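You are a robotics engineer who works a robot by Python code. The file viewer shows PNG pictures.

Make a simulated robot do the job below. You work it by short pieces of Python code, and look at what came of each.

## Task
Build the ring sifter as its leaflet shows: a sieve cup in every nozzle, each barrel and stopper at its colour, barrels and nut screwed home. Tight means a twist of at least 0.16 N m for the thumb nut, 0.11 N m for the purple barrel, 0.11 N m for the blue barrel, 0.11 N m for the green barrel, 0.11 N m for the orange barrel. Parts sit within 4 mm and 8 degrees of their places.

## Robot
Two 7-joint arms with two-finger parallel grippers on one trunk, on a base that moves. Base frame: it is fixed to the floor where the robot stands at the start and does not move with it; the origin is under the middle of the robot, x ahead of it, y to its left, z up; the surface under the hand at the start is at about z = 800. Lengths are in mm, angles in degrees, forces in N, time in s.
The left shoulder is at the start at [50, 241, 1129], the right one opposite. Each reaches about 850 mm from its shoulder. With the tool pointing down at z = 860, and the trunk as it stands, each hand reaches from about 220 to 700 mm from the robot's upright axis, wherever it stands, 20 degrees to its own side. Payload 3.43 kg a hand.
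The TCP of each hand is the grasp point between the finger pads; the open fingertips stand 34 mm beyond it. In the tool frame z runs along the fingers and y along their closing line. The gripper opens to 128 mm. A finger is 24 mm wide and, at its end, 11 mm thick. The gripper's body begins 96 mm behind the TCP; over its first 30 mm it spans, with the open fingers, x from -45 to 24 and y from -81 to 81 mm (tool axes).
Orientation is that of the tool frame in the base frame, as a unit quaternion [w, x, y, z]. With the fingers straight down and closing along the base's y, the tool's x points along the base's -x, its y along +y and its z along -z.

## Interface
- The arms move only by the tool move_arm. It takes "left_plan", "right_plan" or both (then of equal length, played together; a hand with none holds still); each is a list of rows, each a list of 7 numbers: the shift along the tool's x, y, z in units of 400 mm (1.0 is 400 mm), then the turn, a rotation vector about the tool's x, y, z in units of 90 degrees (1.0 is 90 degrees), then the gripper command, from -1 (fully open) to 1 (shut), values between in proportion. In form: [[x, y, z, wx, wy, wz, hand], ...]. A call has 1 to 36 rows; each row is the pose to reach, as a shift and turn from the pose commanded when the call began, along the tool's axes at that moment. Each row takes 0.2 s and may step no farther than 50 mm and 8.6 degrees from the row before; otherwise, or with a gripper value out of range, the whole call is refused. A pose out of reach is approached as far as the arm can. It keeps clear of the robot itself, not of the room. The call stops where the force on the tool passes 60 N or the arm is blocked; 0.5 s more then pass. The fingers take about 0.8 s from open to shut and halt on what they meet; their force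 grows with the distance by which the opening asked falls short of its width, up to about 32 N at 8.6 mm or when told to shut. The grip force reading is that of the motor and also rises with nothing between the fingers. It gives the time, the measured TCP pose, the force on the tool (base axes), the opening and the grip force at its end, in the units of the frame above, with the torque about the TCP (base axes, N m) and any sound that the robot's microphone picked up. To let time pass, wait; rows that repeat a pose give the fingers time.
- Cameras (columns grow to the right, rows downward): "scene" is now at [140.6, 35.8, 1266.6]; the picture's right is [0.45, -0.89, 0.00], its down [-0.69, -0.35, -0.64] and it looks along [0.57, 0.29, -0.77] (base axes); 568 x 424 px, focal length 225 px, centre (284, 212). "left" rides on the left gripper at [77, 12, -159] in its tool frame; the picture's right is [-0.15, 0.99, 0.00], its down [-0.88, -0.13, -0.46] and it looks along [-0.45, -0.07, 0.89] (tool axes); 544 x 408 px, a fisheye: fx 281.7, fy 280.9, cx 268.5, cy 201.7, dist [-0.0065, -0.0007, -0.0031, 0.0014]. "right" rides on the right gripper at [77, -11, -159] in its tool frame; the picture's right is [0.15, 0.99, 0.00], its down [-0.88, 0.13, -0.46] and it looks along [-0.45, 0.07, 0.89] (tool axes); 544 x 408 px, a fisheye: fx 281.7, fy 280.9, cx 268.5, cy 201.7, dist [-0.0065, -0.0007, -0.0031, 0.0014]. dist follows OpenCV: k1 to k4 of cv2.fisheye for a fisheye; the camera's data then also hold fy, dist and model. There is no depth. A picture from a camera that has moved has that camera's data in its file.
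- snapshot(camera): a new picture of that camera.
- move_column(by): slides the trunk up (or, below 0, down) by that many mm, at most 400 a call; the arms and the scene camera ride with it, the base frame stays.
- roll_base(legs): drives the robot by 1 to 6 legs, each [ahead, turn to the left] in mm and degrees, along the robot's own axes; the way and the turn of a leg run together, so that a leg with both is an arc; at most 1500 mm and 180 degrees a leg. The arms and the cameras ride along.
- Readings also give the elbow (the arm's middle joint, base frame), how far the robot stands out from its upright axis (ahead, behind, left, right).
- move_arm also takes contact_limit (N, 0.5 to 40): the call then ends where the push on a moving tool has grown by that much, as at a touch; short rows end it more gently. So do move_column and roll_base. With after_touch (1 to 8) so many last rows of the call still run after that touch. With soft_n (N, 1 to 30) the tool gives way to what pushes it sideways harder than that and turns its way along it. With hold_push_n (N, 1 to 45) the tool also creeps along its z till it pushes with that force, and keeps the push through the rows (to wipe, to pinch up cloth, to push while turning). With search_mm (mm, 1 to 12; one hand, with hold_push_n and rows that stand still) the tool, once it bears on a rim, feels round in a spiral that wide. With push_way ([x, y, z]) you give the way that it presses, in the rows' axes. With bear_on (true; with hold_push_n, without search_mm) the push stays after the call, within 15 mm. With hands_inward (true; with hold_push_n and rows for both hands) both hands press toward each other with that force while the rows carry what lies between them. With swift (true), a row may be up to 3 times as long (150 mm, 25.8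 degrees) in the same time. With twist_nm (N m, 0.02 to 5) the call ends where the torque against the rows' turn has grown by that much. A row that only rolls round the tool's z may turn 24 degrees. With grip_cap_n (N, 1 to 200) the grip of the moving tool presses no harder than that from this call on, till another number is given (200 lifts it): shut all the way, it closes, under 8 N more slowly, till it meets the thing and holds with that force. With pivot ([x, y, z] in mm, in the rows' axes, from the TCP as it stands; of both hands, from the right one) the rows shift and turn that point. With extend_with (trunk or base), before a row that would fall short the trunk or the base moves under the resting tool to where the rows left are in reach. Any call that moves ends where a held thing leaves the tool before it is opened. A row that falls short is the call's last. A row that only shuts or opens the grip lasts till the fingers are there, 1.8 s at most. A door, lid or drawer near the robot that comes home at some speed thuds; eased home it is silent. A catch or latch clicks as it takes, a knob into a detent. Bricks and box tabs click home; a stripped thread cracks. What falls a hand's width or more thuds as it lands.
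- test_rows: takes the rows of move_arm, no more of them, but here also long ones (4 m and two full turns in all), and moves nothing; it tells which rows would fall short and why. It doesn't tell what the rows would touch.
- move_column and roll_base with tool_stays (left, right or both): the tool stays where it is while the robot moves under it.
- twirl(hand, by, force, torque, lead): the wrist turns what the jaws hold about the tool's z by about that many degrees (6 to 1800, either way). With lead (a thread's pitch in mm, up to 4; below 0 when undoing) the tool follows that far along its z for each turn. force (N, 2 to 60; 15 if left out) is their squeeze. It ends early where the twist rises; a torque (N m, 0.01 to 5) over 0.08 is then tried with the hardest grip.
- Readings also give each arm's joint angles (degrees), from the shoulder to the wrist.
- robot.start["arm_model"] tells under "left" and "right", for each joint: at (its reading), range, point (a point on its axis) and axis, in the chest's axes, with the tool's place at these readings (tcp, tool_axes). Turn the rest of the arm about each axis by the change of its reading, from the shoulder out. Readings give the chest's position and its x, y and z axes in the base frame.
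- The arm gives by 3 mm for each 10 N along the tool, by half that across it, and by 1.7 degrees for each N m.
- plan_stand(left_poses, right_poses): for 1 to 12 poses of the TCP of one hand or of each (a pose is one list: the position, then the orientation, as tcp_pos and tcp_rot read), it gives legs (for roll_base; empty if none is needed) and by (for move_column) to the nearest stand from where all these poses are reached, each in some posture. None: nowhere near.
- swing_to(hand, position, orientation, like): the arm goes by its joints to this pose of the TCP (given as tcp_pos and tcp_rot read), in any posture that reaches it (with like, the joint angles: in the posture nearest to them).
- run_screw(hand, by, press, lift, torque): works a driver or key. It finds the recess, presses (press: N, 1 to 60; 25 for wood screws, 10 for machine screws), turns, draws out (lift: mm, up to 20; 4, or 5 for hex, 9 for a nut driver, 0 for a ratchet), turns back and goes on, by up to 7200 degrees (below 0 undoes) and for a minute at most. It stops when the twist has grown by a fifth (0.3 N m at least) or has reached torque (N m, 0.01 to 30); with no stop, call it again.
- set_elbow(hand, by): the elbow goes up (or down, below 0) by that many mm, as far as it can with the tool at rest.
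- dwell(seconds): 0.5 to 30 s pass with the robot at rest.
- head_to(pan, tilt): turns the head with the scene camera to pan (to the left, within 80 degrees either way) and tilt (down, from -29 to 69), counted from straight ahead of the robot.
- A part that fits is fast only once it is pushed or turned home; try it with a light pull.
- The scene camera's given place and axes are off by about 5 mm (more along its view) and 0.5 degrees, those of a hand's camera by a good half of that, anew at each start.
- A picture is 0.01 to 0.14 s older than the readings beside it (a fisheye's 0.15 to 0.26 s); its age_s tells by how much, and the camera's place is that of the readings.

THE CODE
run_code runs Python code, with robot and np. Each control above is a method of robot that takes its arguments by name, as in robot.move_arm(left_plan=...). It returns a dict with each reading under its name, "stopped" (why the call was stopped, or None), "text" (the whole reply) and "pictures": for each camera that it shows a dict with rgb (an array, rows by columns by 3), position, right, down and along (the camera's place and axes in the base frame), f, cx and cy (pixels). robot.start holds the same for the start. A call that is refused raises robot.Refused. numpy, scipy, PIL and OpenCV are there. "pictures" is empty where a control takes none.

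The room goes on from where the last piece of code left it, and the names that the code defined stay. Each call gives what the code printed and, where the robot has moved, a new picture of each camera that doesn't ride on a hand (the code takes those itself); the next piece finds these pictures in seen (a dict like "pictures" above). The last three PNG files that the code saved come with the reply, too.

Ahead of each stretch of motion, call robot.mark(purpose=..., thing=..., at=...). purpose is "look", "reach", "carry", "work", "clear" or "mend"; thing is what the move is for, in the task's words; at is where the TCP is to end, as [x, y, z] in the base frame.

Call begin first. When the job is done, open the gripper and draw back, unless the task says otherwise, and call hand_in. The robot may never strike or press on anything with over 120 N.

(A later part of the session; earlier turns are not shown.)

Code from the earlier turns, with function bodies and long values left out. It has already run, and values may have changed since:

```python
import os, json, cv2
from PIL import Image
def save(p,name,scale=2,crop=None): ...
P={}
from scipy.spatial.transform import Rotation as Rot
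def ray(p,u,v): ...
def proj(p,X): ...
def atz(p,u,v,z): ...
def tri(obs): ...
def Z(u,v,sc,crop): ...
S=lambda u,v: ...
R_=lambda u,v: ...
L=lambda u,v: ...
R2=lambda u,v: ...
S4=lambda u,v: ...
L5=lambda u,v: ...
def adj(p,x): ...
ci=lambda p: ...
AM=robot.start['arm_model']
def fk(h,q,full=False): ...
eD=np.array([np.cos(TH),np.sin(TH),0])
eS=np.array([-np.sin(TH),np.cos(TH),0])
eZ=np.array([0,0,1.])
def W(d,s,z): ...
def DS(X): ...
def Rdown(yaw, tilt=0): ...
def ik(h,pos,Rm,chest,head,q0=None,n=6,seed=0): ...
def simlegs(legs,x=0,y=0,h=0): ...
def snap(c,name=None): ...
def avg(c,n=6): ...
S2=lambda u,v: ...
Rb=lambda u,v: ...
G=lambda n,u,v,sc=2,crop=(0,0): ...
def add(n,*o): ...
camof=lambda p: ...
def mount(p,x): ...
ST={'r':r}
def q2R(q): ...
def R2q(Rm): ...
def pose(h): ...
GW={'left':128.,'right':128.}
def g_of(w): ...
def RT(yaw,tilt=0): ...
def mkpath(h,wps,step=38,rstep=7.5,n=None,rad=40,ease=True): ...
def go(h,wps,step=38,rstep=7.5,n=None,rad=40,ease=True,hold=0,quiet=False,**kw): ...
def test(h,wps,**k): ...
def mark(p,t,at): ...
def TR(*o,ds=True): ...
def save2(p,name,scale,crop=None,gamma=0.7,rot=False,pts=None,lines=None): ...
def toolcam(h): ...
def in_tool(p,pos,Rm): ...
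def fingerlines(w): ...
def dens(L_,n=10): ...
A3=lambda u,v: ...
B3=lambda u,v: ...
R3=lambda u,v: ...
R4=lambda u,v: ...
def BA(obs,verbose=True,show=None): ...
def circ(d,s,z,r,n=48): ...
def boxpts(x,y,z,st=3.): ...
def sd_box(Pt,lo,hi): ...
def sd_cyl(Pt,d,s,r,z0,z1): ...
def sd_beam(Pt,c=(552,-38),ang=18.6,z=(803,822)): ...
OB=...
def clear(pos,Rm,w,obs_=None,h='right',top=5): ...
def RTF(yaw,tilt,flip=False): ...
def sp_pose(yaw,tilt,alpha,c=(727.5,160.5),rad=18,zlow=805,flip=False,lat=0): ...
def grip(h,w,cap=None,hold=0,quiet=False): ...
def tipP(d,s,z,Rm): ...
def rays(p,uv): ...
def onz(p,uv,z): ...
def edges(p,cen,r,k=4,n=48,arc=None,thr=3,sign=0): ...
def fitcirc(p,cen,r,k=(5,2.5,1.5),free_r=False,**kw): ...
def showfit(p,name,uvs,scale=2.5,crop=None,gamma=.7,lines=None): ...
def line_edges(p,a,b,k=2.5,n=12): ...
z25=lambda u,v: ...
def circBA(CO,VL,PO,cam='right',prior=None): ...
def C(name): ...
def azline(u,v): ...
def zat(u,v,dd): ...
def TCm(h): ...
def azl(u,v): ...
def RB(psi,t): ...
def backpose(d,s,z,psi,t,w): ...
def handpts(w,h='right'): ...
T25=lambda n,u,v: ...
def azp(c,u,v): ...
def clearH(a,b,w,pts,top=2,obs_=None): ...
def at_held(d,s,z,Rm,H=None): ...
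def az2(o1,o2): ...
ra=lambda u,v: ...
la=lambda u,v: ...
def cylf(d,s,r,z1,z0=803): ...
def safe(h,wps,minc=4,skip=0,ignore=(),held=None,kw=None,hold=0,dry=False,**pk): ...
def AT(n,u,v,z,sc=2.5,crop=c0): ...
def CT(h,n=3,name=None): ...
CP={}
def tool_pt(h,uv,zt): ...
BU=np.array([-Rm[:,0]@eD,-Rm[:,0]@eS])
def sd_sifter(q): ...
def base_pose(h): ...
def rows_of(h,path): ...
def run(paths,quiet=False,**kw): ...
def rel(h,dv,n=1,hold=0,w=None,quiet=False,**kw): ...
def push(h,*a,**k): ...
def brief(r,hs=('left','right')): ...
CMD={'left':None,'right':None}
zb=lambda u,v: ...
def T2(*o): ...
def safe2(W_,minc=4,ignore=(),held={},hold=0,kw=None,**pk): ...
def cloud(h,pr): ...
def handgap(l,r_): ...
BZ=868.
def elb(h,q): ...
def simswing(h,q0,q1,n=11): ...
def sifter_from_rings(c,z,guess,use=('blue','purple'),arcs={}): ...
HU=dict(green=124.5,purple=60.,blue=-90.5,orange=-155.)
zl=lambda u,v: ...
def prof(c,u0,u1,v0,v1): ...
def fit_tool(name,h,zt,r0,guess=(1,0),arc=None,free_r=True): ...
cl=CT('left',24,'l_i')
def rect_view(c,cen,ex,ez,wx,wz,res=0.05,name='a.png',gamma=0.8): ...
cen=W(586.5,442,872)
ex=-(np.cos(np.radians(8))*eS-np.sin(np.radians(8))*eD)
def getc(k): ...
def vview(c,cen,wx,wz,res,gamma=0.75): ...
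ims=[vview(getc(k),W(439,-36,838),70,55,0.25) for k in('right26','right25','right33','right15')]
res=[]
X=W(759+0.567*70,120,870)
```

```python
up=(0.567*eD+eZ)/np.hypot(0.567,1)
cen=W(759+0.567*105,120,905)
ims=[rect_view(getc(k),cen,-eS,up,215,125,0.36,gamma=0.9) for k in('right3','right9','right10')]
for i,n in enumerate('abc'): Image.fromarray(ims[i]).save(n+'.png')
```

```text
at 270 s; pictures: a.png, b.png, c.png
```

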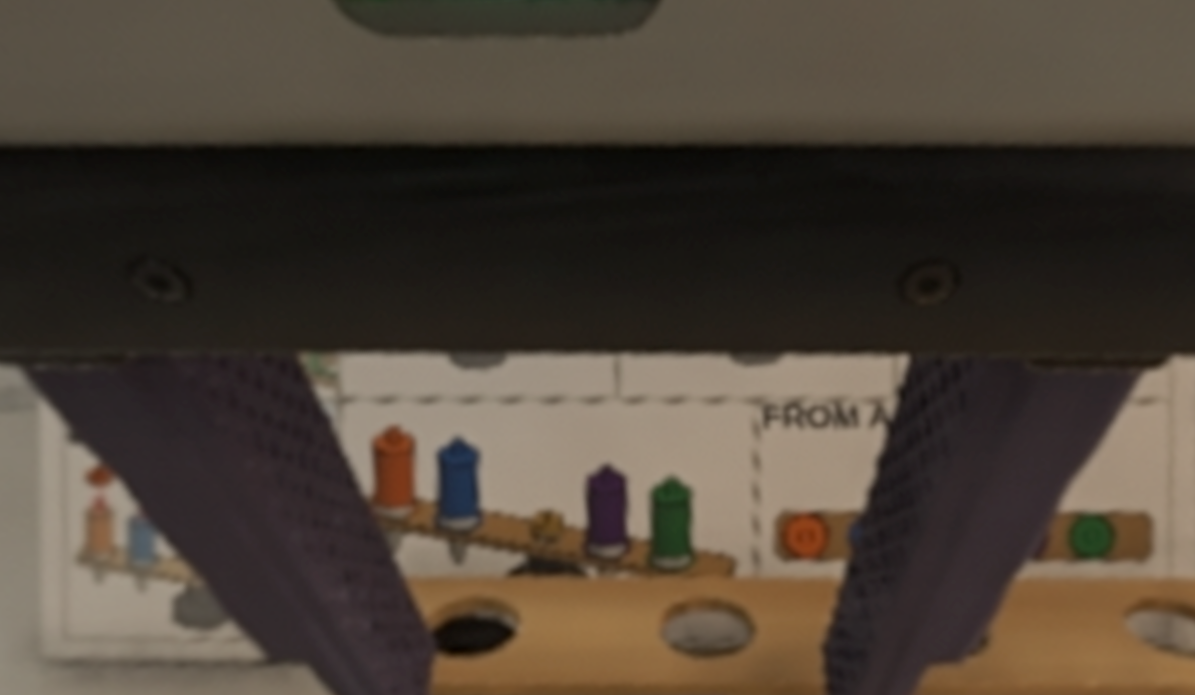

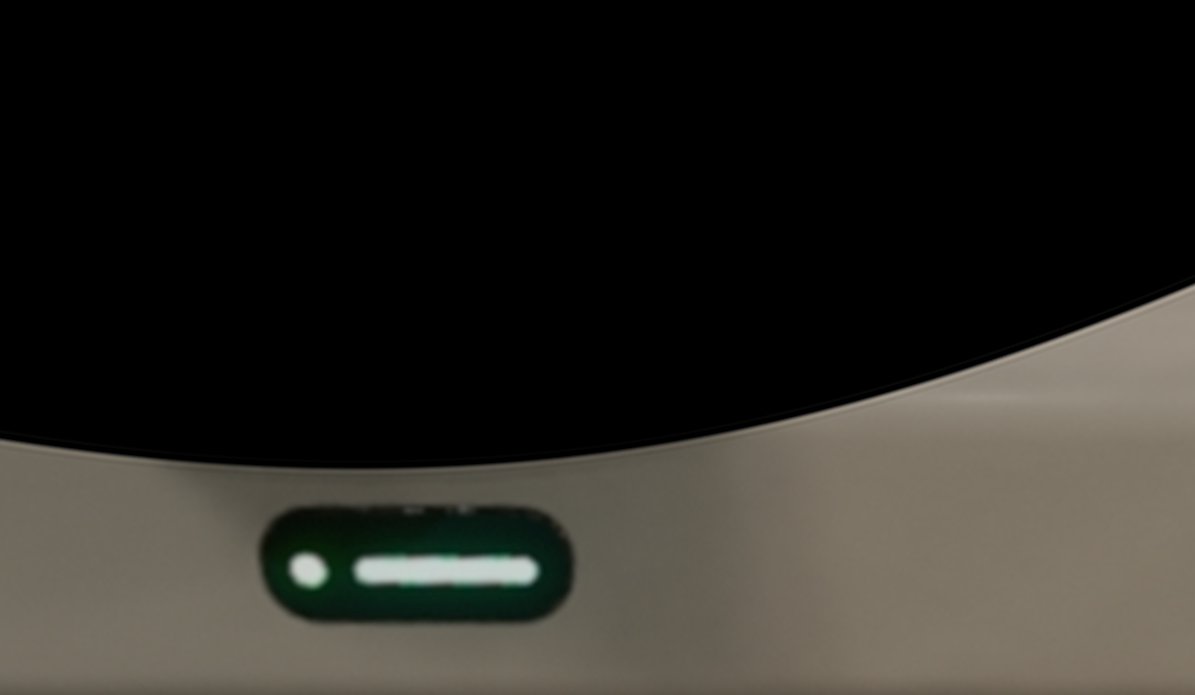

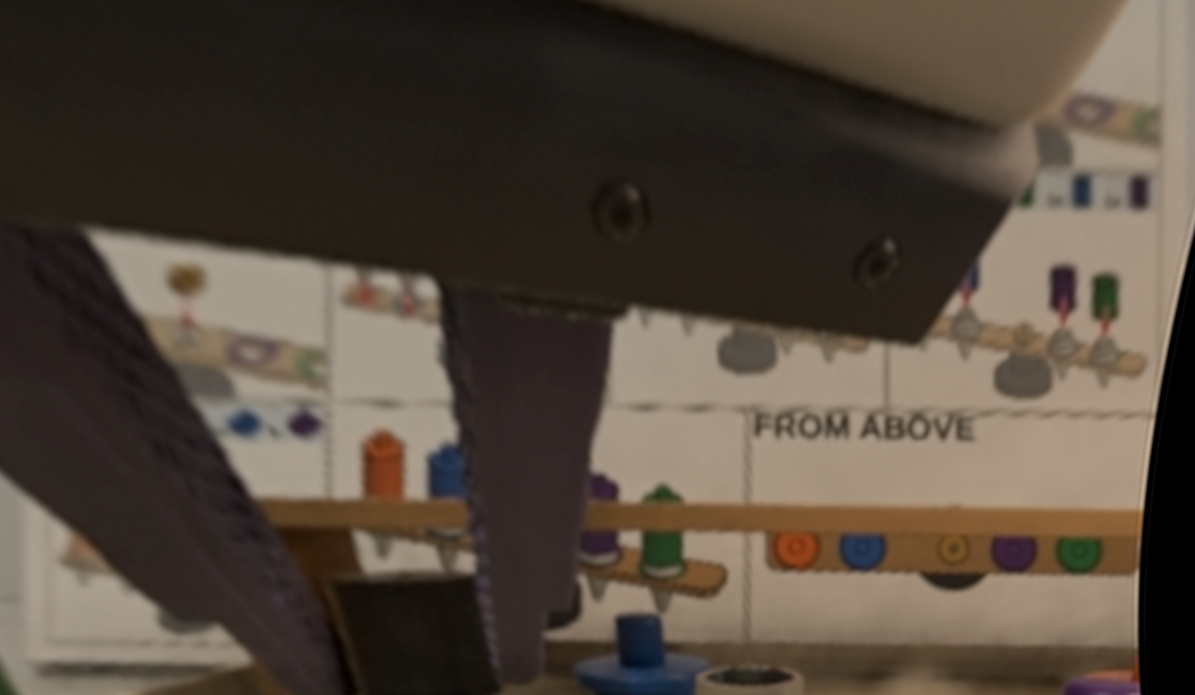

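```python
def R2q(Rm): x=Rot.from_matrix(Rm).as_quat(); return [float(x[3]),float(x[0]),float(x[1]),float(x[2])]
def PO(d,s,z,yaw,tilt=0): return [float(v) for v in W(d,s,z)]+R2q(RT(yaw,tilt))
S2=np.array([565,423.]); th=np.radians(120); B2=np.array([np.cos(th),np.sin(th)])
hl={k:S2+B2*u for k,u in HU.items()}; print(hl)
rp=[PO(439,-10,885,90),PO(439,-10,925,90),PO(433,50,875,30),PO(440,50,900,30),PO(433,170,848,30),PO(741,-143,848,0,10),PO(706,-226,850,0,10),PO(*hl['green'],985,110),PO(*hl['green'],905,110),PO(*hl['green'],1010,110),PO(*hl['orange'],905,110)]
e=S2+B2*190
lp=[PO(e[0],e[1],885,-60,45)]
r=robot.plan_stand(right_poses=rp,left_poses=lp); print(r['text'])
ch=np.array(ST['r']['chest position']); print(ch)
for p in rp: print(DS(p[:3]),ik('right',p[:3],q2R(p[3:]),ch,23.6,q0=ST['r']['right_joint angles'],n=2)[0])
for t in (30,40,50,60): print(t,ik('left',W(e[0],e[1],885),RT(-60,t),ch,23.6,q0=ST['r']['left_joint angles'],n=2)[0])
print(AM['left']['range'],AM['right']['range'])
```

```text
{'green': array([502.75      , 530.82016277]), 'purple': array([535.        , 474.96152423]), 'blue': array([610.25      , 344.62470096]), 'orange': array([642.5       , 288.76606241])}
legs: [[0.0, 30.0]]
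by: -300.0
[  53.5  311.8 1189.5]
[439. -10. 885.] (np.float64(0.0), array([ 66.,  95., -85., 140.,  77., -77., -33.]))
[439. -10. 925.] (np.float64(0.2), array([ 73.,  97., -81., 142.,  85., -83., -34.]))
[433.  50. 875.] (np.float64(3.7), array([ 70.,  82., -91., 142.,  73., -80.,  42.]))
[440.  50. 900.] (np.float64(3.9), array([ 75.,  82., -88., 142.,  79., -84.,  41.]))
[433. 170. 848.] (np.float64(0.0), array([ 50.,  50., -74., 136.,  62., -97.,  61.]))
[ 741. -143.  848.] (np.float64(0.0), array([ 60.,  63., -63.,  65.,  76., -74.,  10.]))
[ 706. -226.  850.] (np.float64(0.0), array([ 58.,  71., -65.,  62.,  84., -70.,  -1.]))
[502.8 530.8 985. ] (np.float64(0.0), array([  84.,  -20.,  -75.,   59.,   76., -102.,  -22.]))
[502.8 530.8 905. ] (np.float64(0.0), array([ 75., -20., -80.,  59.,  70., -95., -23.]))
[ 502.8  530.8 1010. ] (np.float64(0.0), array([  87.,  -21.,  -74.,   59.,   78., -103.,  -22.]))
[642.5 288.8 905. ] (np.float64(0.0), array([ 74.,  22., -75.,  83.,  74., -96., -42.]))
30 (np.float64(0.0), array([ 46.,  75., -61., 121.,  89., -57., -31.]))
40 (np.float64(0.0), array([ 37.,  79., -57., 119., 100., -45., -45.]))
50 (np.float64(0.1), array([ 25.,  81., -50., 116., 118., -38., -65.]))
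60 (np.float64(0.0), array([ 55.,  83., -89., 111., -28.,  32.,  81.]))
[[-66.0, 170.0], [-23.0, 147.0], [-147.0, 147.0], [2.0, 144.0], [-164.0, 164.0], [-115.0, 115.0], [-172.0, 172.0]] [[-66.0, 170.0], [-23.0, 147.0], [-147.0, 147.0], [2.0, 144.0], [-164.0, 164.0], [-115.0, 115.0], [-172.0, 172.0]]
at 270 s; pictures: scene
```

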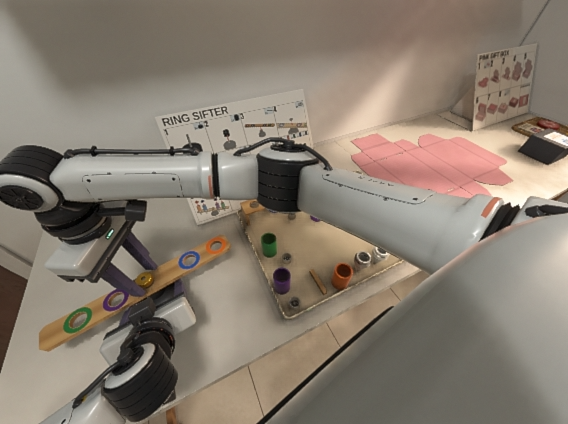

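```python
for p in rp:
    r=robot.plan_stand(right_poses=[p]); print(DS(p[:3]),r['text'].replace('\n',' '))
for t in (30,40,50): print(t,robot.plan_stand(left_poses=[PO(e[0],e[1],885,-60,t)])['text'].replace('\n',' '))
for k in ('green','purple'):
  for z in (905,960,1010):
    print(k,z,end=' '); test('right',[(W(*hl[k],z),RT(110),None)])
```

```text
[439. -10. 885.] legs: [] by: 0.0
[439. -10. 925.] legs: [] by: 0.0
[433.  50. 875.] legs: [] by: 0.0
[440.  50. 900.] legs: [] by: 0.0
[433. 170. 848.] legs: [] by: 0.0
[ 741. -143.  848.] legs: [[75.0, 0.0]] by: 0.0
[ 706. -226.  850.] legs: [[0.0, -45.0], [106.1, 0.0], [0.0, 45.0]] by: 0.0
[502.8 530.8 985. ] legs: [[0.0, -90.0], [-75.0, 0.0], [0.0, 90.0]] by: 0.0
[502.8 530.8 905. ] legs: [[0.0, -90.0], [-150.0, 0.0], [0.0, 90.0]] by: 0.0
[ 502.8  530.8 1010. ] legs: [[0.0, -90.0], [-150.0, 0.0], [0.0, 90.0]] by: 0.0
[642.5 288.8 905. ] legs: [] by: 0.0
30 legs: [] by: 0.0
40 legs: [] by: 0.0
50 legs: [] by: 0.0
green 905 right hand would fall short: row 8, 9 (row 8: the arm would meet the robot's body; short by 12.0 mm and 4.0 degrees; no clear posture reaches the last pose from here; it does with the tool turned by [8.0, -13.0, 0.0] degrees about the base axes; with extend_with the robot looks for a place from which the rows are in reach)
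green 960 right hand would fall short: row 8, 9 (row 8: the arm would meet the robot's body; short by 13.0 mm and 4.0 degrees; no clear posture reaches the last pose from here; it does with the tool turned by [8.0, -13.0, 0.0] degrees about the base axes; with extend_with the robot looks for a place from which the rows are in reach)
green 1010 right hand would fall short: row 8, 9 (row 8: the arm would meet the robot's body; short by 11.0 mm and 3.0 degrees; no clear posture reaches the last pose from here; it does with the tool turned by [8.0, -13.0, 0.0] degrees about the base axes; with extend_with the robot looks for a place from which the rows are in reach)
purple 905 every row is in reach
purple 960 every row is in reach
purple 1010 every row is in reach
at 270 s; pictures: scene
```

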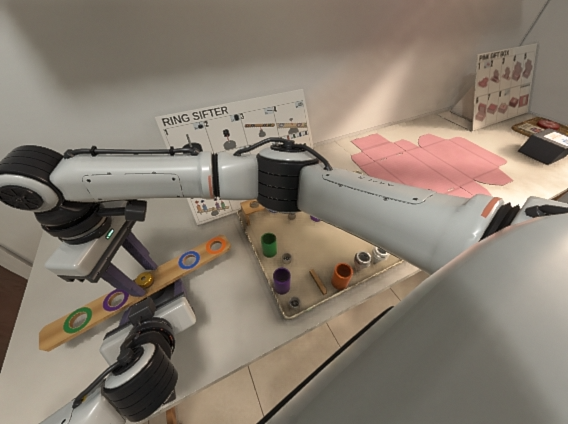

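```python
def reach(h,wps,**k):
    t=robot.test_rows(**{h+'_plan':rows_of(h,mkpath(h,wps,**k))})['text']
    return 'ok' if 'every row' in t else ('body' if "robot's body" in t else 'far')
for d in (510,530,550,570,590):
    print(d,[(s,reach('right',[(W(d,s,1000),RT(110),None),(W(d,s,903),None,None)])) for s in (495,510,520,530,540,550,560)])
```

```text
510 [(495, 'ok'), (510, 'ok'), (520, 'ok'), (530, 'body'), (540, 'body'), (550, 'body'), (560, 'body')]
530 [(495, 'ok'), (510, 'ok'), (520, 'ok'), (530, 'body'), (540, 'body'), (550, 'body'), (560, 'body')]
550 [(495, 'ok'), (510, 'ok'), (520, 'body'), (530, 'body'), (540, 'body'), (550, 'body'), (560, 'body')]
570 [(495, 'ok'), (510, 'ok'), (520, 'body'), (530, 'body'), (540, 'body'), (550, 'body'), (560, 'body')]
590 [(495, 'ok'), (510, 'body'), (520, 'body'), (530, 'body'), (540, 'body'), (550, 'body'), (560, 'body')]
at 270 s; pictures: scene
```

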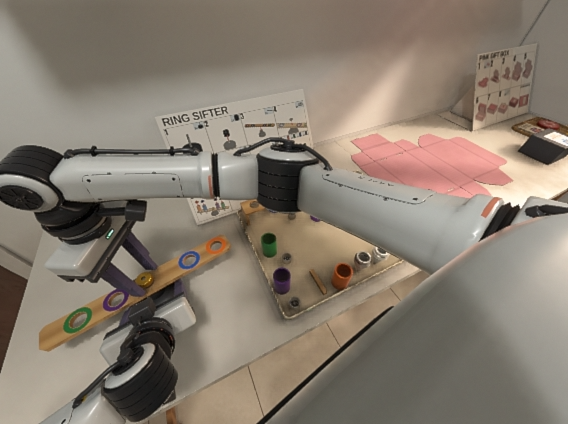

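```python
def about(p,Rm,c,deg,shift):
    Rz=Rot.from_euler('z',deg,degrees=True).as_matrix(); return c+Rz@(p-c)+shift, Rz@Rm
pl,Rl=pose('left'); cB=W(586.5,443.8,812)
GW['left']=0
NL=16
fr=np.r_[0,0,0,(1-np.cos(np.linspace(0,np.pi,NL-3)))/2]
lpth=[(*about(pl,Rl,cB,23*f,W(0,-40*f,0)),0) for f in fr]
rw=[(W(585,440,985),RT(66),None),(W(470,40,985),RT(90),52),(W(441,-10,940),RT(90),52)]
rpth=mkpath('right',rw,step=42,rad=60)
print(len(rpth),len(lpth))
n=max(len(rpth),len(lpth)); lpth+= [lpth[-1]]*(n-len(lpth)); rpth+=[rpth[-1]]*(n-len(rpth))
print(robot.test_rows(left_plan=rows_of('left',lpth),right_plan=rows_of('right',rpth))['text'])
print([handgap((a[0],a[1],84),b) for a,b in zip(lpth,rpth)])
print([clear(*b,None,'right',1)[0] for b in rpth])
print([round(float(np.linalg.norm(b[0]-a[0])),1) for a,b in zip(rpth[:-1],rpth[1:])])
```

```text
15 16
every row is in reach
[34.5, 35.6, 31.8, 21.4, 15.9, 35.5, 66.9, 100.1, 117.9, 139.4, 165.5, 191.6, 205.7, 209.1, 208.8, 206.9]
[(24.4, 'fL', 'stud'), (53.7, 'fL', 'stud'), (69.7, 'fL', 'stud'), (82.0, 'fR', 'beam'), (82.0, 'fR', 'beam'), (82.8, 'fR', 'beam'), (86.9, 'fR', 'beam'), (91.1, 'fL', 'pbar'), (91.0, 'fL', 'pbar'), (92.6, 'fL', 'pbar'), (91.9, 'fL', 'obar'), (81.1, 'fL', 'n1'), (60.3, 'fL', 'n1'), (42.6, 'fL', 'n1'), (35.2, 'fL', 'n1'), (35.2, 'fL', 'n1')]
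[36.2, 31.9, 41.3, 41.3, 41.3, 41.3, 41.3, 41.3, 41.3, 41.3, 40.3, 39.1, 28.9, 12.4, 0.0]
at 270 s; pictures: scene
```

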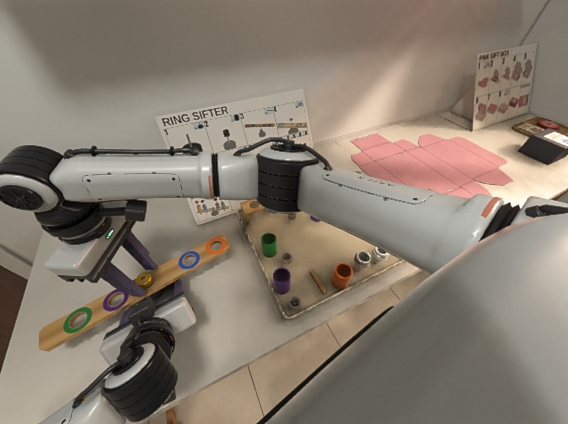

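```python
rw=[(W(586,440,990),RT(66),None),(W(580,290,990),RT(76),50),(W(462,30,985),RT(90),52),(W(441,-10,940),RT(90),52)]
rpth=mkpath('right',rw,step=42,rad=60)
lpth=[(*about(pl,Rl,cB,23*f,W(0,-40*f,0)),0) for f in fr]
n=max(len(rpth),len(lpth))+1; lpth+= [lpth[-1]]*(n-len(lpth)); rpth+=[rpth[-1]]*(n-len(rpth))
t=robot.test_rows(left_plan=rows_of('left',lpth),right_plan=rows_of('right',rpth))['text']; print(t)
g=[handgap((a[0],a[1],84),b) for a,b in zip(lpth,rpth)]; print(g)
assert 'every row' in t and min(g)>28
mark('reach','nozzle',W(441,-10,940))
r=run({'left':lpth,'right':rpth})
cl=CT('left',4,'l_j'); cr=CT('right',4,'r_j')
save2(cl,'b.png',2); save2(cr,'a.png',2.2,lines=[circ(439,-10,870,16.5),circ(440,-63,870,16.5),circ(433,50,859.5,19)])
```

```text
every row is in reach
[34.5, 37.5, 42.3, 37.5, 35.4, 42.9, 63.5, 85.9, 111.4, 122.6, 138.9, 162.0, 186.6, 201.0, 204.7, 206.9, 206.9]
left DS [566.7 394.2 834.4] yaw 31.5 tilt 52.2 F [-0.2  7.   0.6]  T [0.08, -0.12, 0.02] w 81.9 ff 31.8 q [40.4, 5.8, -83.3, 99.4, -11.3, -109.4, 95.7]
right DS [443.   -9.9 941.6] yaw 90.1 tilt 0.4 F [ 0.  -0.3  0.2]  T [0.0, -0.02, 0.03] w 51.3 ff 0.0 q [71.0, 96.7, -75.7, 141.9, 87.4, -85.4, -34.3]
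  t 273.4 stopped:  []
at 273 s; pictures: scene, b.png, a.png
```

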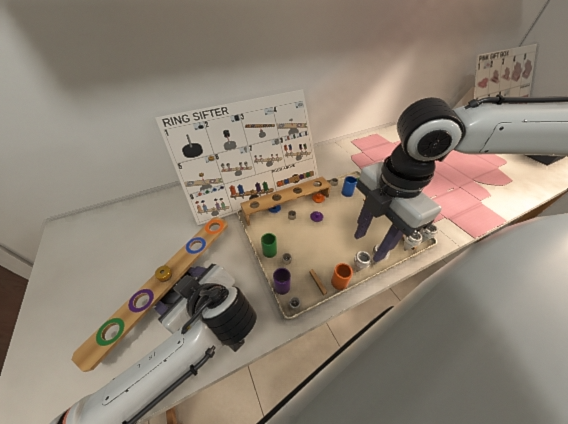

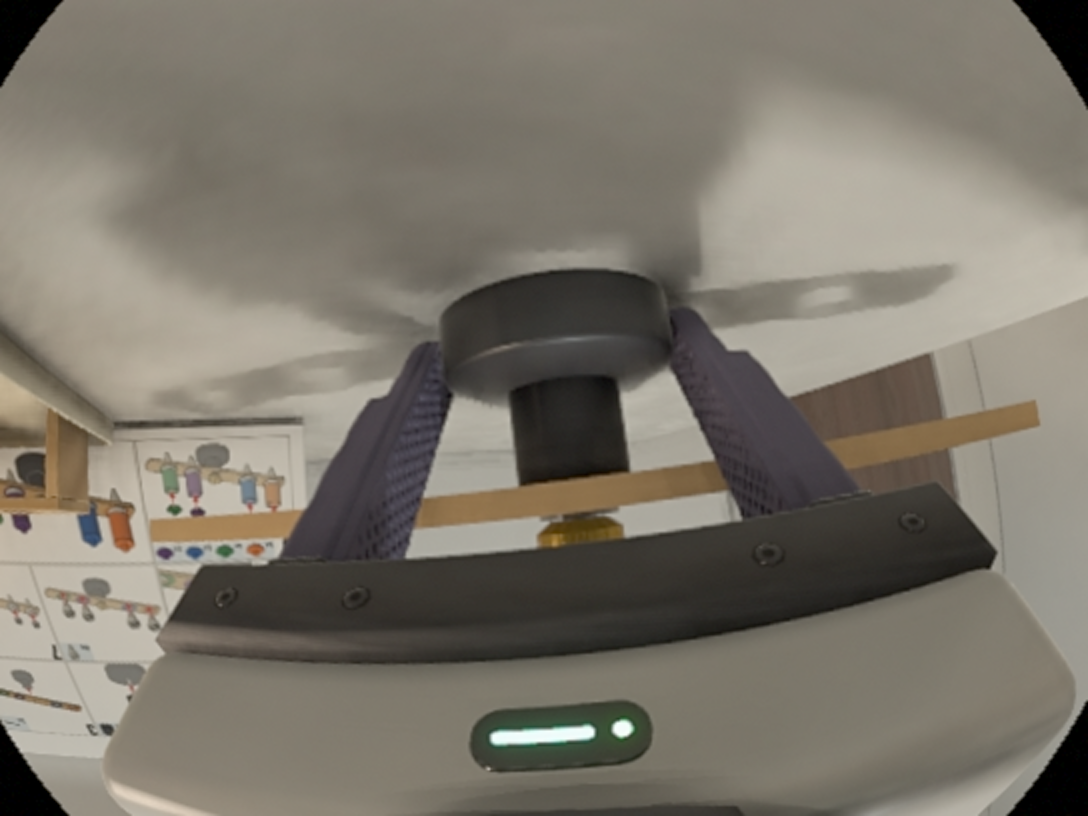

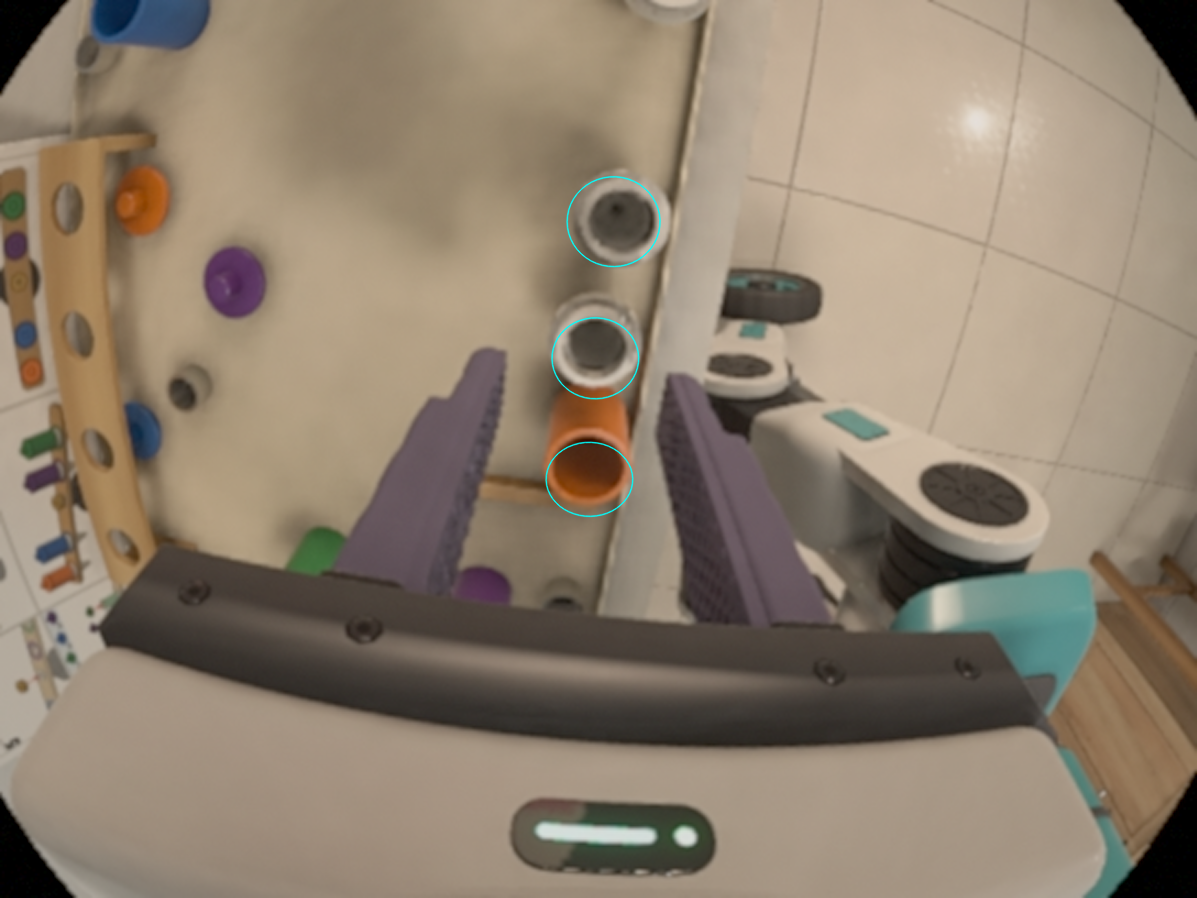

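```python
save2(cr,'a.png',7,crop=(225,65,330,240),gamma=1.0)
for nm,(d,s) in {'n1':(439,-13),'n2':(437,-63)}.items():
    for z in (866,870,874):
        f=fitcirc(cr,W(d,s,z),12,free_r=True,k=(4,2,1.5),sign=1); print(nm,DS(f[0]),round(f[1],2),f[4])
for k in ('right26','right25','right39'):
  for nm,(d,s) in {'n1':(439,-13),'n2':(437,-63)}.items():
    for z in (866,870):
      try:
        f=fitcirc(getc(k),W(d,s,z),12,free_r=True,k=(6,3,2,1.5),sign=1); print(k,nm,DS(f[0]),round(f[1],2),f[4])
      except Exception as ex: print(k,nm,ex)
```

```text
n1 [439.6 -12.5 866. ] 12.05 (45, 45, 0.2)
n1 [439.8 -13.9 870. ] 11.84 (45, 45, 0.22)
n1 [440.  -15.2 874. ] 11.63 (45, 45, 0.22)
n2 [436.7 -63.2 866. ] 11.79 (48, 48, 0.3)
n2 [437.  -63.6 870. ] 11.58 (48, 48, 0.3)
n2 [437.2 -64.1 874. ] 11.37 (48, 48, 0.3)
right26 n1 [442.7  -9.  866. ] 12.22 (48, 48, 0.17)
right26 n1 [439.5 -14.1 870. ] 11.91 (15, 15, 0.52)
right26 n2 [440.1 -60.7 866. ] 12.19 (48, 48, 0.21)
right26 n2 [443.2 -62.5 870. ] 11.81 (48, 48, 0.21)
right25 n1 [443.3  -9.8 866. ] 12.06 (48, 48, 0.16)
right25 n1 [445.3 -12.  870. ] 11.79 (48, 48, 0.16)
right25 n2 [440.8 -61.2 866. ] 12.09 (48, 48, 0.2)
right25 n2 [442.9 -62.3 870. ] 11.82 (48, 48, 0.19)
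right39 n1 [438.5  -7.9 866. ] 12.26 (48, 48, 0.16)
right39 n1 [437.5  -6.6 870. ] 11.99 (48, 48, 0.16)
numpy/_core/_methods.py:222: RuntimeWarning: Degrees of freedom <= 0 for slice
  ret = _var(a, axis=axis, dtype=dtype, out=out, ddof=ddof,
numpy/_core/_methods.py:180: RuntimeWarning: invalid value encountered in divide
  arrmean = um.true_divide(arrmean, div, out=arrmean,
numpy/_core/_methods.py:214: RuntimeWarning: invalid value encountered in scalar divide
  ret = ret.dtype.type(ret / rcount)
right39 n2 [437. -63. 866.] 12.0 (0, 0, nan)
right39 n2 [437. -63. 870.] 12.0 (0, 0, nan)
at 273 s; pictures: a.png
```

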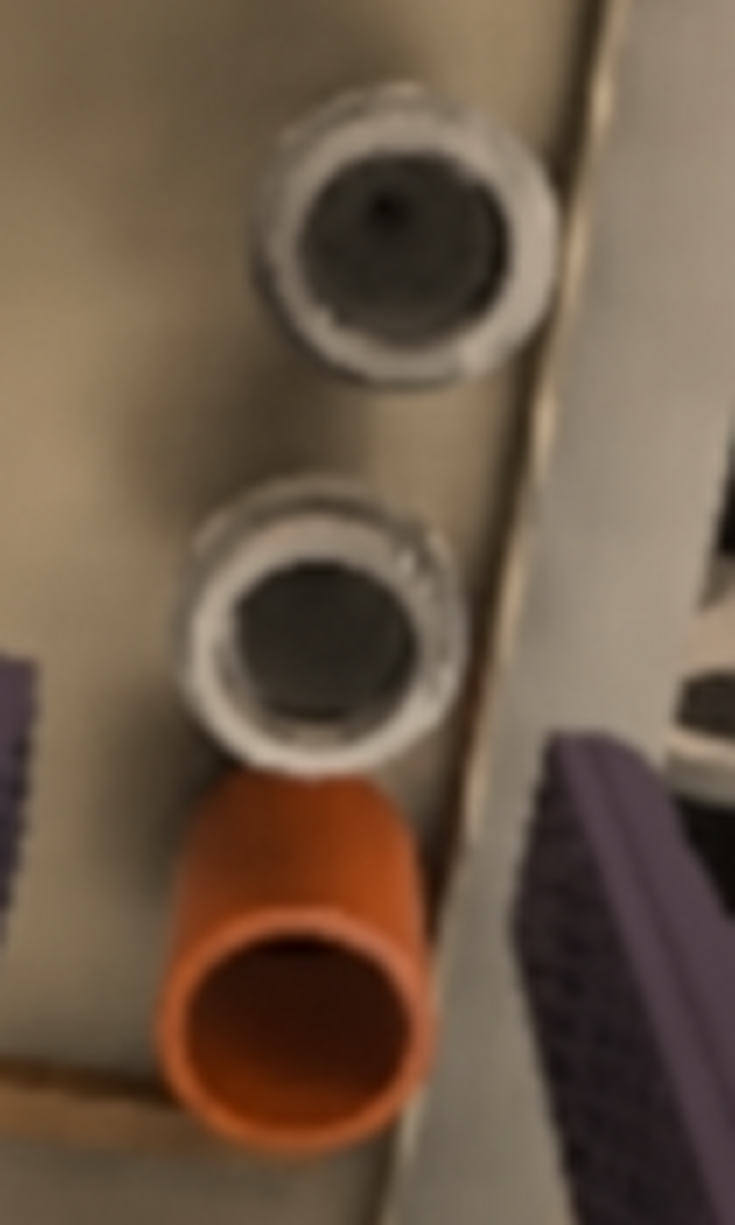

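```python
def side(c,d,s,z=836,wx=28,wz=42,res=0.14,gamma=0.75,zl=(803.5,850,860,870)):
    cen=W(d,s,z); v=cen-c['position']; v[2]=0; v/=np.linalg.norm(v); ex=np.cross(v,eZ)
    im=rect_view(c,cen,ex,eZ,wx,wz,res,gamma=gamma).copy()
    for zz in zl:
        y=int(round((z+wz-zz)/res)); cv2.line(im,(0,y),(25,y),(255,0,0),1); cv2.line(im,(im.shape[1]-25,y),(im.shape[1],y),(255,0,0),1); cv2.putText(im,str(zz),(0,y-2),0,0.4,(255,255,0))
    x=im.shape[1]//2; cv2.line(im,(x,0),(x,15),(255,0,0),1); cv2.line(im,(x,im.shape[0]-15),(x,im.shape[0]),(255,0,0),1)
    return im
sc=avg('scene',6); P['sc_j']=sc
a=[side(getc(k),439.5,-12) for k in('right15','right33','right13')]
b=[side(getc(k),437,-63) for k in('right15','right33','right32')]
Image.fromarray(np.vstack([np.hstack(a),np.hstack(b)])).save('a.png')
```

```text
at 273 s; pictures: a.png
```

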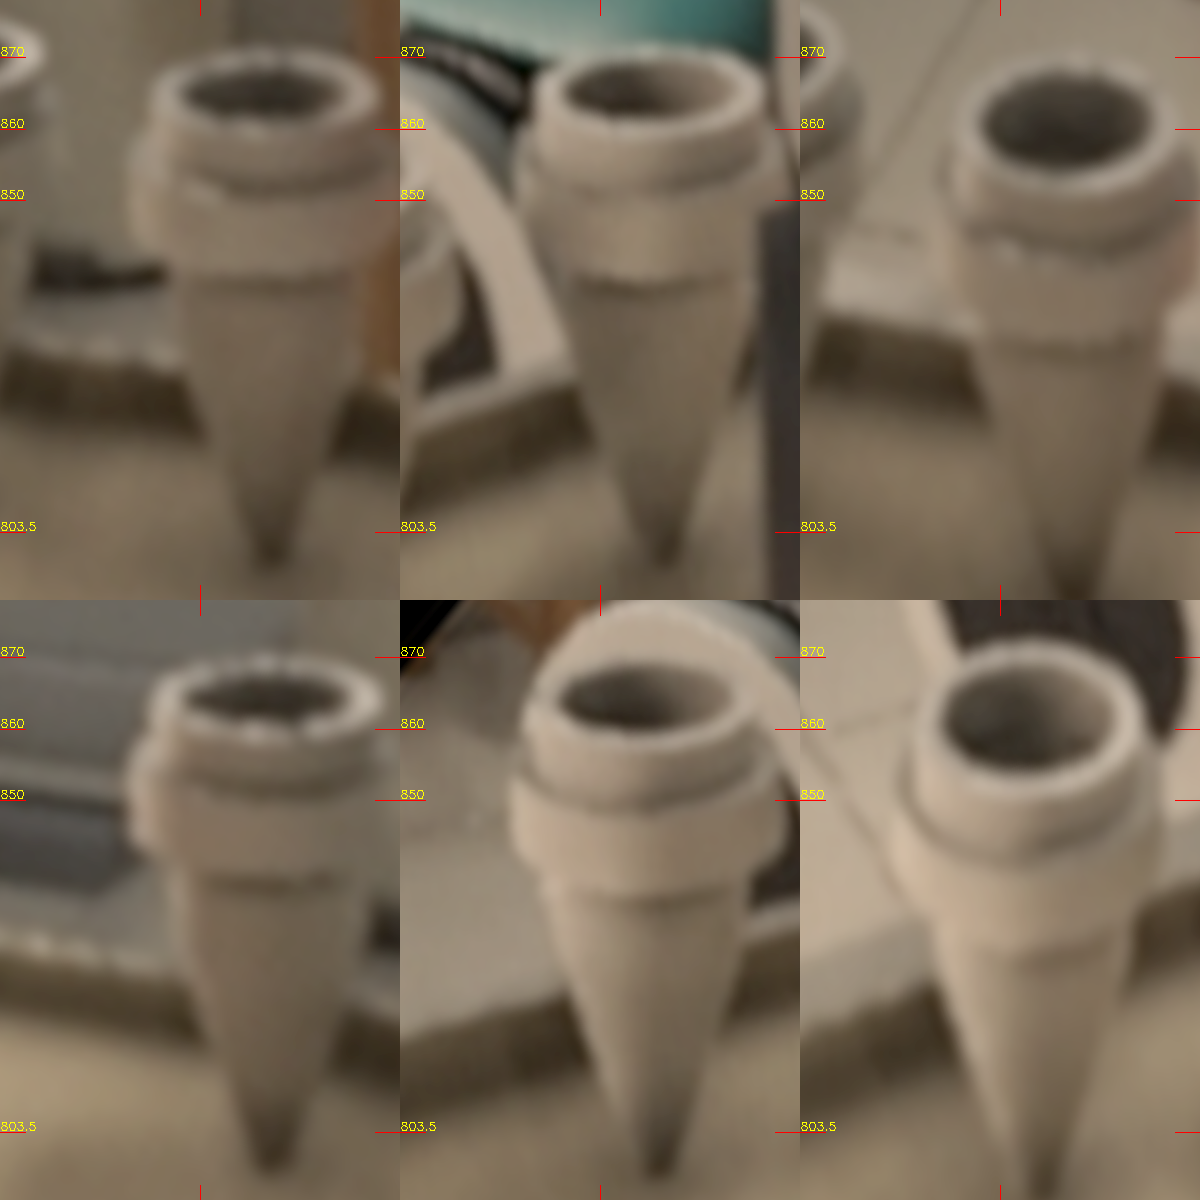

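```python
print(BU,BZ,HU)
STUD=np.array([586.5,404.5,886.]); th=np.radians(90+33.3); BU=np.array([np.cos(th),np.sin(th)])
def hole(k): return STUD[:2]+BU*HU[k]
def beam_outline(z=869):
    n=np.array([BU[1],-BU[0]]); return np.array([W(*(STUD[:2]+BU*a+n*b),z) for a,b in [(u,24) for u in np.linspace(-185,185,20)]+[(u,-24) for u in np.linspace(185,-185,20)]+[(-185,24)]])
csc=getc('sc_j')
save2(csc,'a.png',5,crop=(50,200,250,390),lines=[circ(*hole(k),869,23) for k in HU]+[beam_outline()])
save2(cl,'b.png',2.2,lines=[beam_outline(869),beam_outline(859)])
```

```text
[-0.17290492  0.98489883] 868.0 {'green': 124.5, 'purple': 60.0, 'blue': -90.5, 'orange': -155.0}
at 273 s; pictures: a.png, b.png
```

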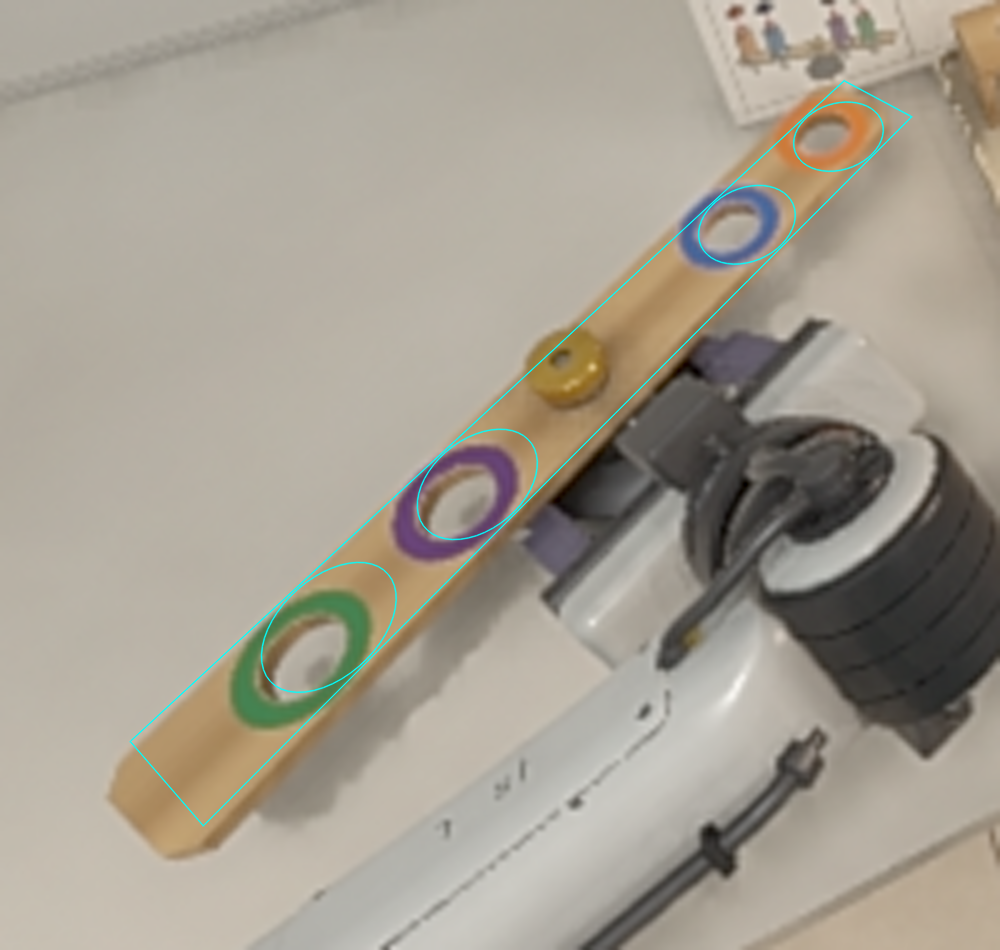

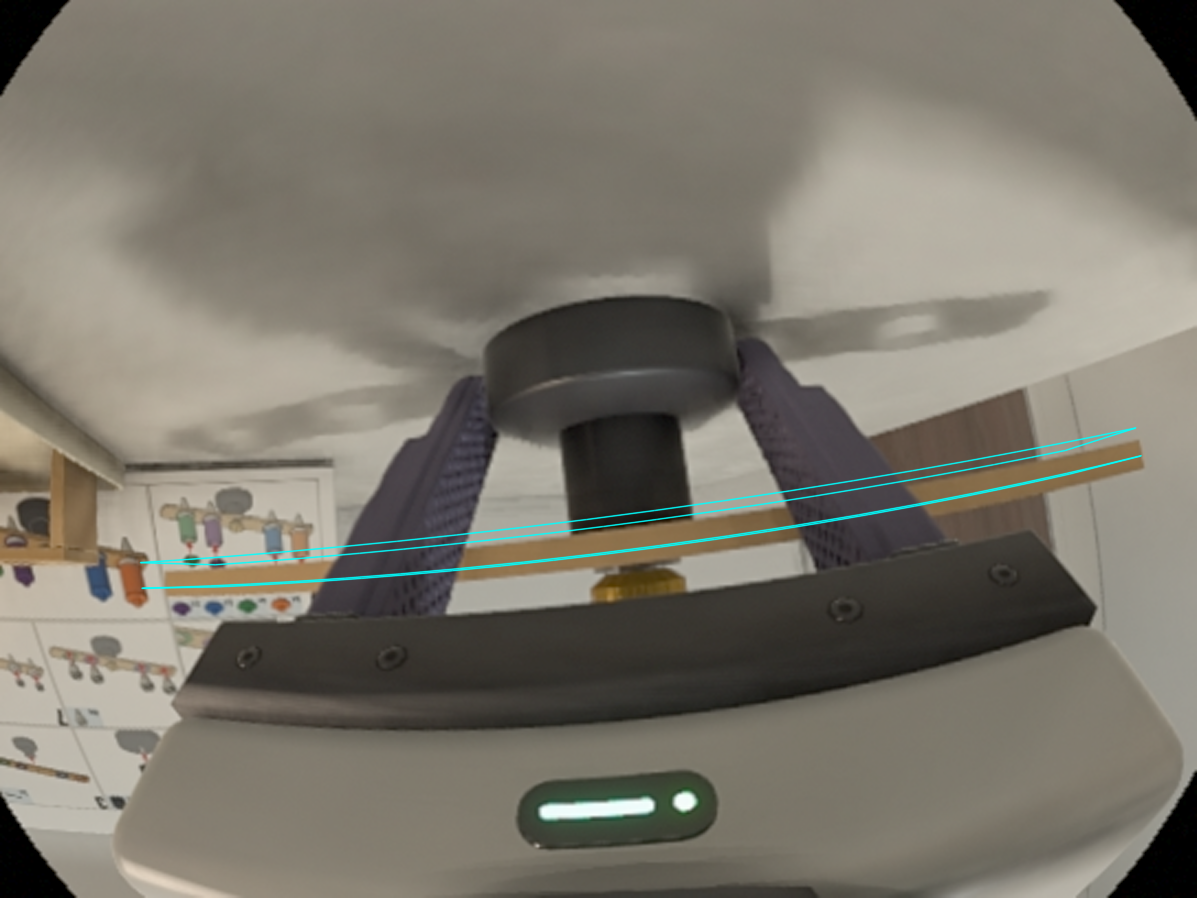

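```python
BZ=871.5; STUD=np.array([586.5,405.5,887.])
OB['stud']=lambda q:np.minimum(np.minimum(sd_cyl(q,STUD[0],STUD[1],15,800,890),sd_cyl(q,STUD[0],STUD[1],42,800,828)),sd_cyl(q,STUD[0],STUD[1],19,800,862))
yawE=np.degrees(np.arctan2(-BU[1],-BU[0])); RE=RT(yawE,40)
tipE=W(*(STUD[:2]+BU*166),861.5); pE=tipE-RE[:,2]*34; pE0=pE-RE[:,2]*42
print(yawE,DS(pE),DS(pE0))
pl,Rl=pose('left'); f=np.cos(np.radians(31.5))*eD+np.sin(np.radians(31.5))*eS
lw=[(pl-f*58+[0,0,14],Rl,100),(W(505,400,925),RT(18,46),90),(W(495,540,945),RT(-32,40),72),(pE0,RE,66)]
GW['left']=100
safe('left',lw,dry=True,ignore=('floor',),rad=35)
pth=mkpath('left',lw,rad=35); print([clear(*b,{k:OB[k] for k in('beam','stud')},'left',1)[0] for b in pth])
GW['left']=0
```

```text
-56.70000000000002 [483.4 562.5 887.5] [468.5 585.1 919.7]
clear (7.7, 'fR', 'stud', 0) rows 16 
[(7.9, 'fR', 'stud'), (20.9, 'fR', 'stud'), (12.5, 'fL', 'beam'), (15.1, 'fL', 'beam'), (18.3, 'fL', 'beam'), (24.2, 'fL', 'beam'), (27.3, 'fL', 'beam'), (29.9, 'fL', 'beam'), (32.5, 'fL', 'beam'), (35.0, 'fL', 'beam'), (36.2, 'fL', 'beam'), (34.7, 'fR', 'beam'), (29.3, 'fR', 'beam'), (22.5, 'fR', 'beam'), (21.4, 'fR', 'beam'), (23.2, 'fL', 'beam')]
at 273 s; pictures: scene
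```

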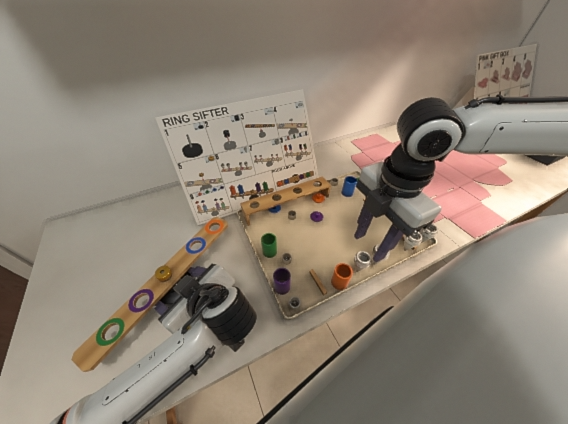

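```python
OB['n1']=cylf(439.7,-13,19.5,869); OB['n2']=cylf(436.9,-63.4,19.5,869)
mark('clear','base',pE0)
r=grip('left',100,cap=200,quiet=True); CMD['left']=None
lw=[(pl-f*72+[0,0,16],Rl,100),(W(502,405,930),RT(18,46),90),(W(495,540,945),RT(-32,40),72),(pE0,RE,66)]
rw=[(W(439.9,-12.8,918),RT(90),52),(W(439.7,-12.8,884),RT(90),52)]
mark('reach','nozzle',rw[-1][0])
r=safe2({'left':lw,'right':rw},minc=4,ignore=('floor',),hold=2,rad=35)
cl=CT('left',4,'l_k'); cr=CT('right',4,'r_k')
save2(cl,'b.png',2.2,lines=[beam_outline(BZ)]+[circ(*hole(k),BZ,23) for k in HU]); save2(cr,'a.png',7,crop=(205,125,325,245),gamma=0.9,lines=[circ(439.7,-13,867,12)])
```

```text
left clear (7.5, 'fR', 'stud', 0)
right clear (6.9, 'fL', 'n1', 10)
hands gap 180.9 rows 17
left DS [470.3 581.4 919.9] yaw -56.7 tilt 40.1 F [0.3 0.1 0.4] [0.46, 0.26, 0.26] T [0.01, 0.0, 0.03] w 67.1 ff 0.0 q [2.3, 56.8, -3.6, 124.0, 84.4, -74.3, -35.2]
right DS [440.4 -13.5 885.7] yaw 89.9 tilt 0.5 F [ 0.6  0.1 -0.1] [-0.19, 0.06, -0.29] T [0.0, 0.0, 0.03] w 51.3 ff 0.0 q [63.9, 95.5, -82.9, 140.2, 76.4, -76.2, -33.2]
  t 278.4 stopped:  []
at 278 s; pictures: scene, b.png, a.png
```

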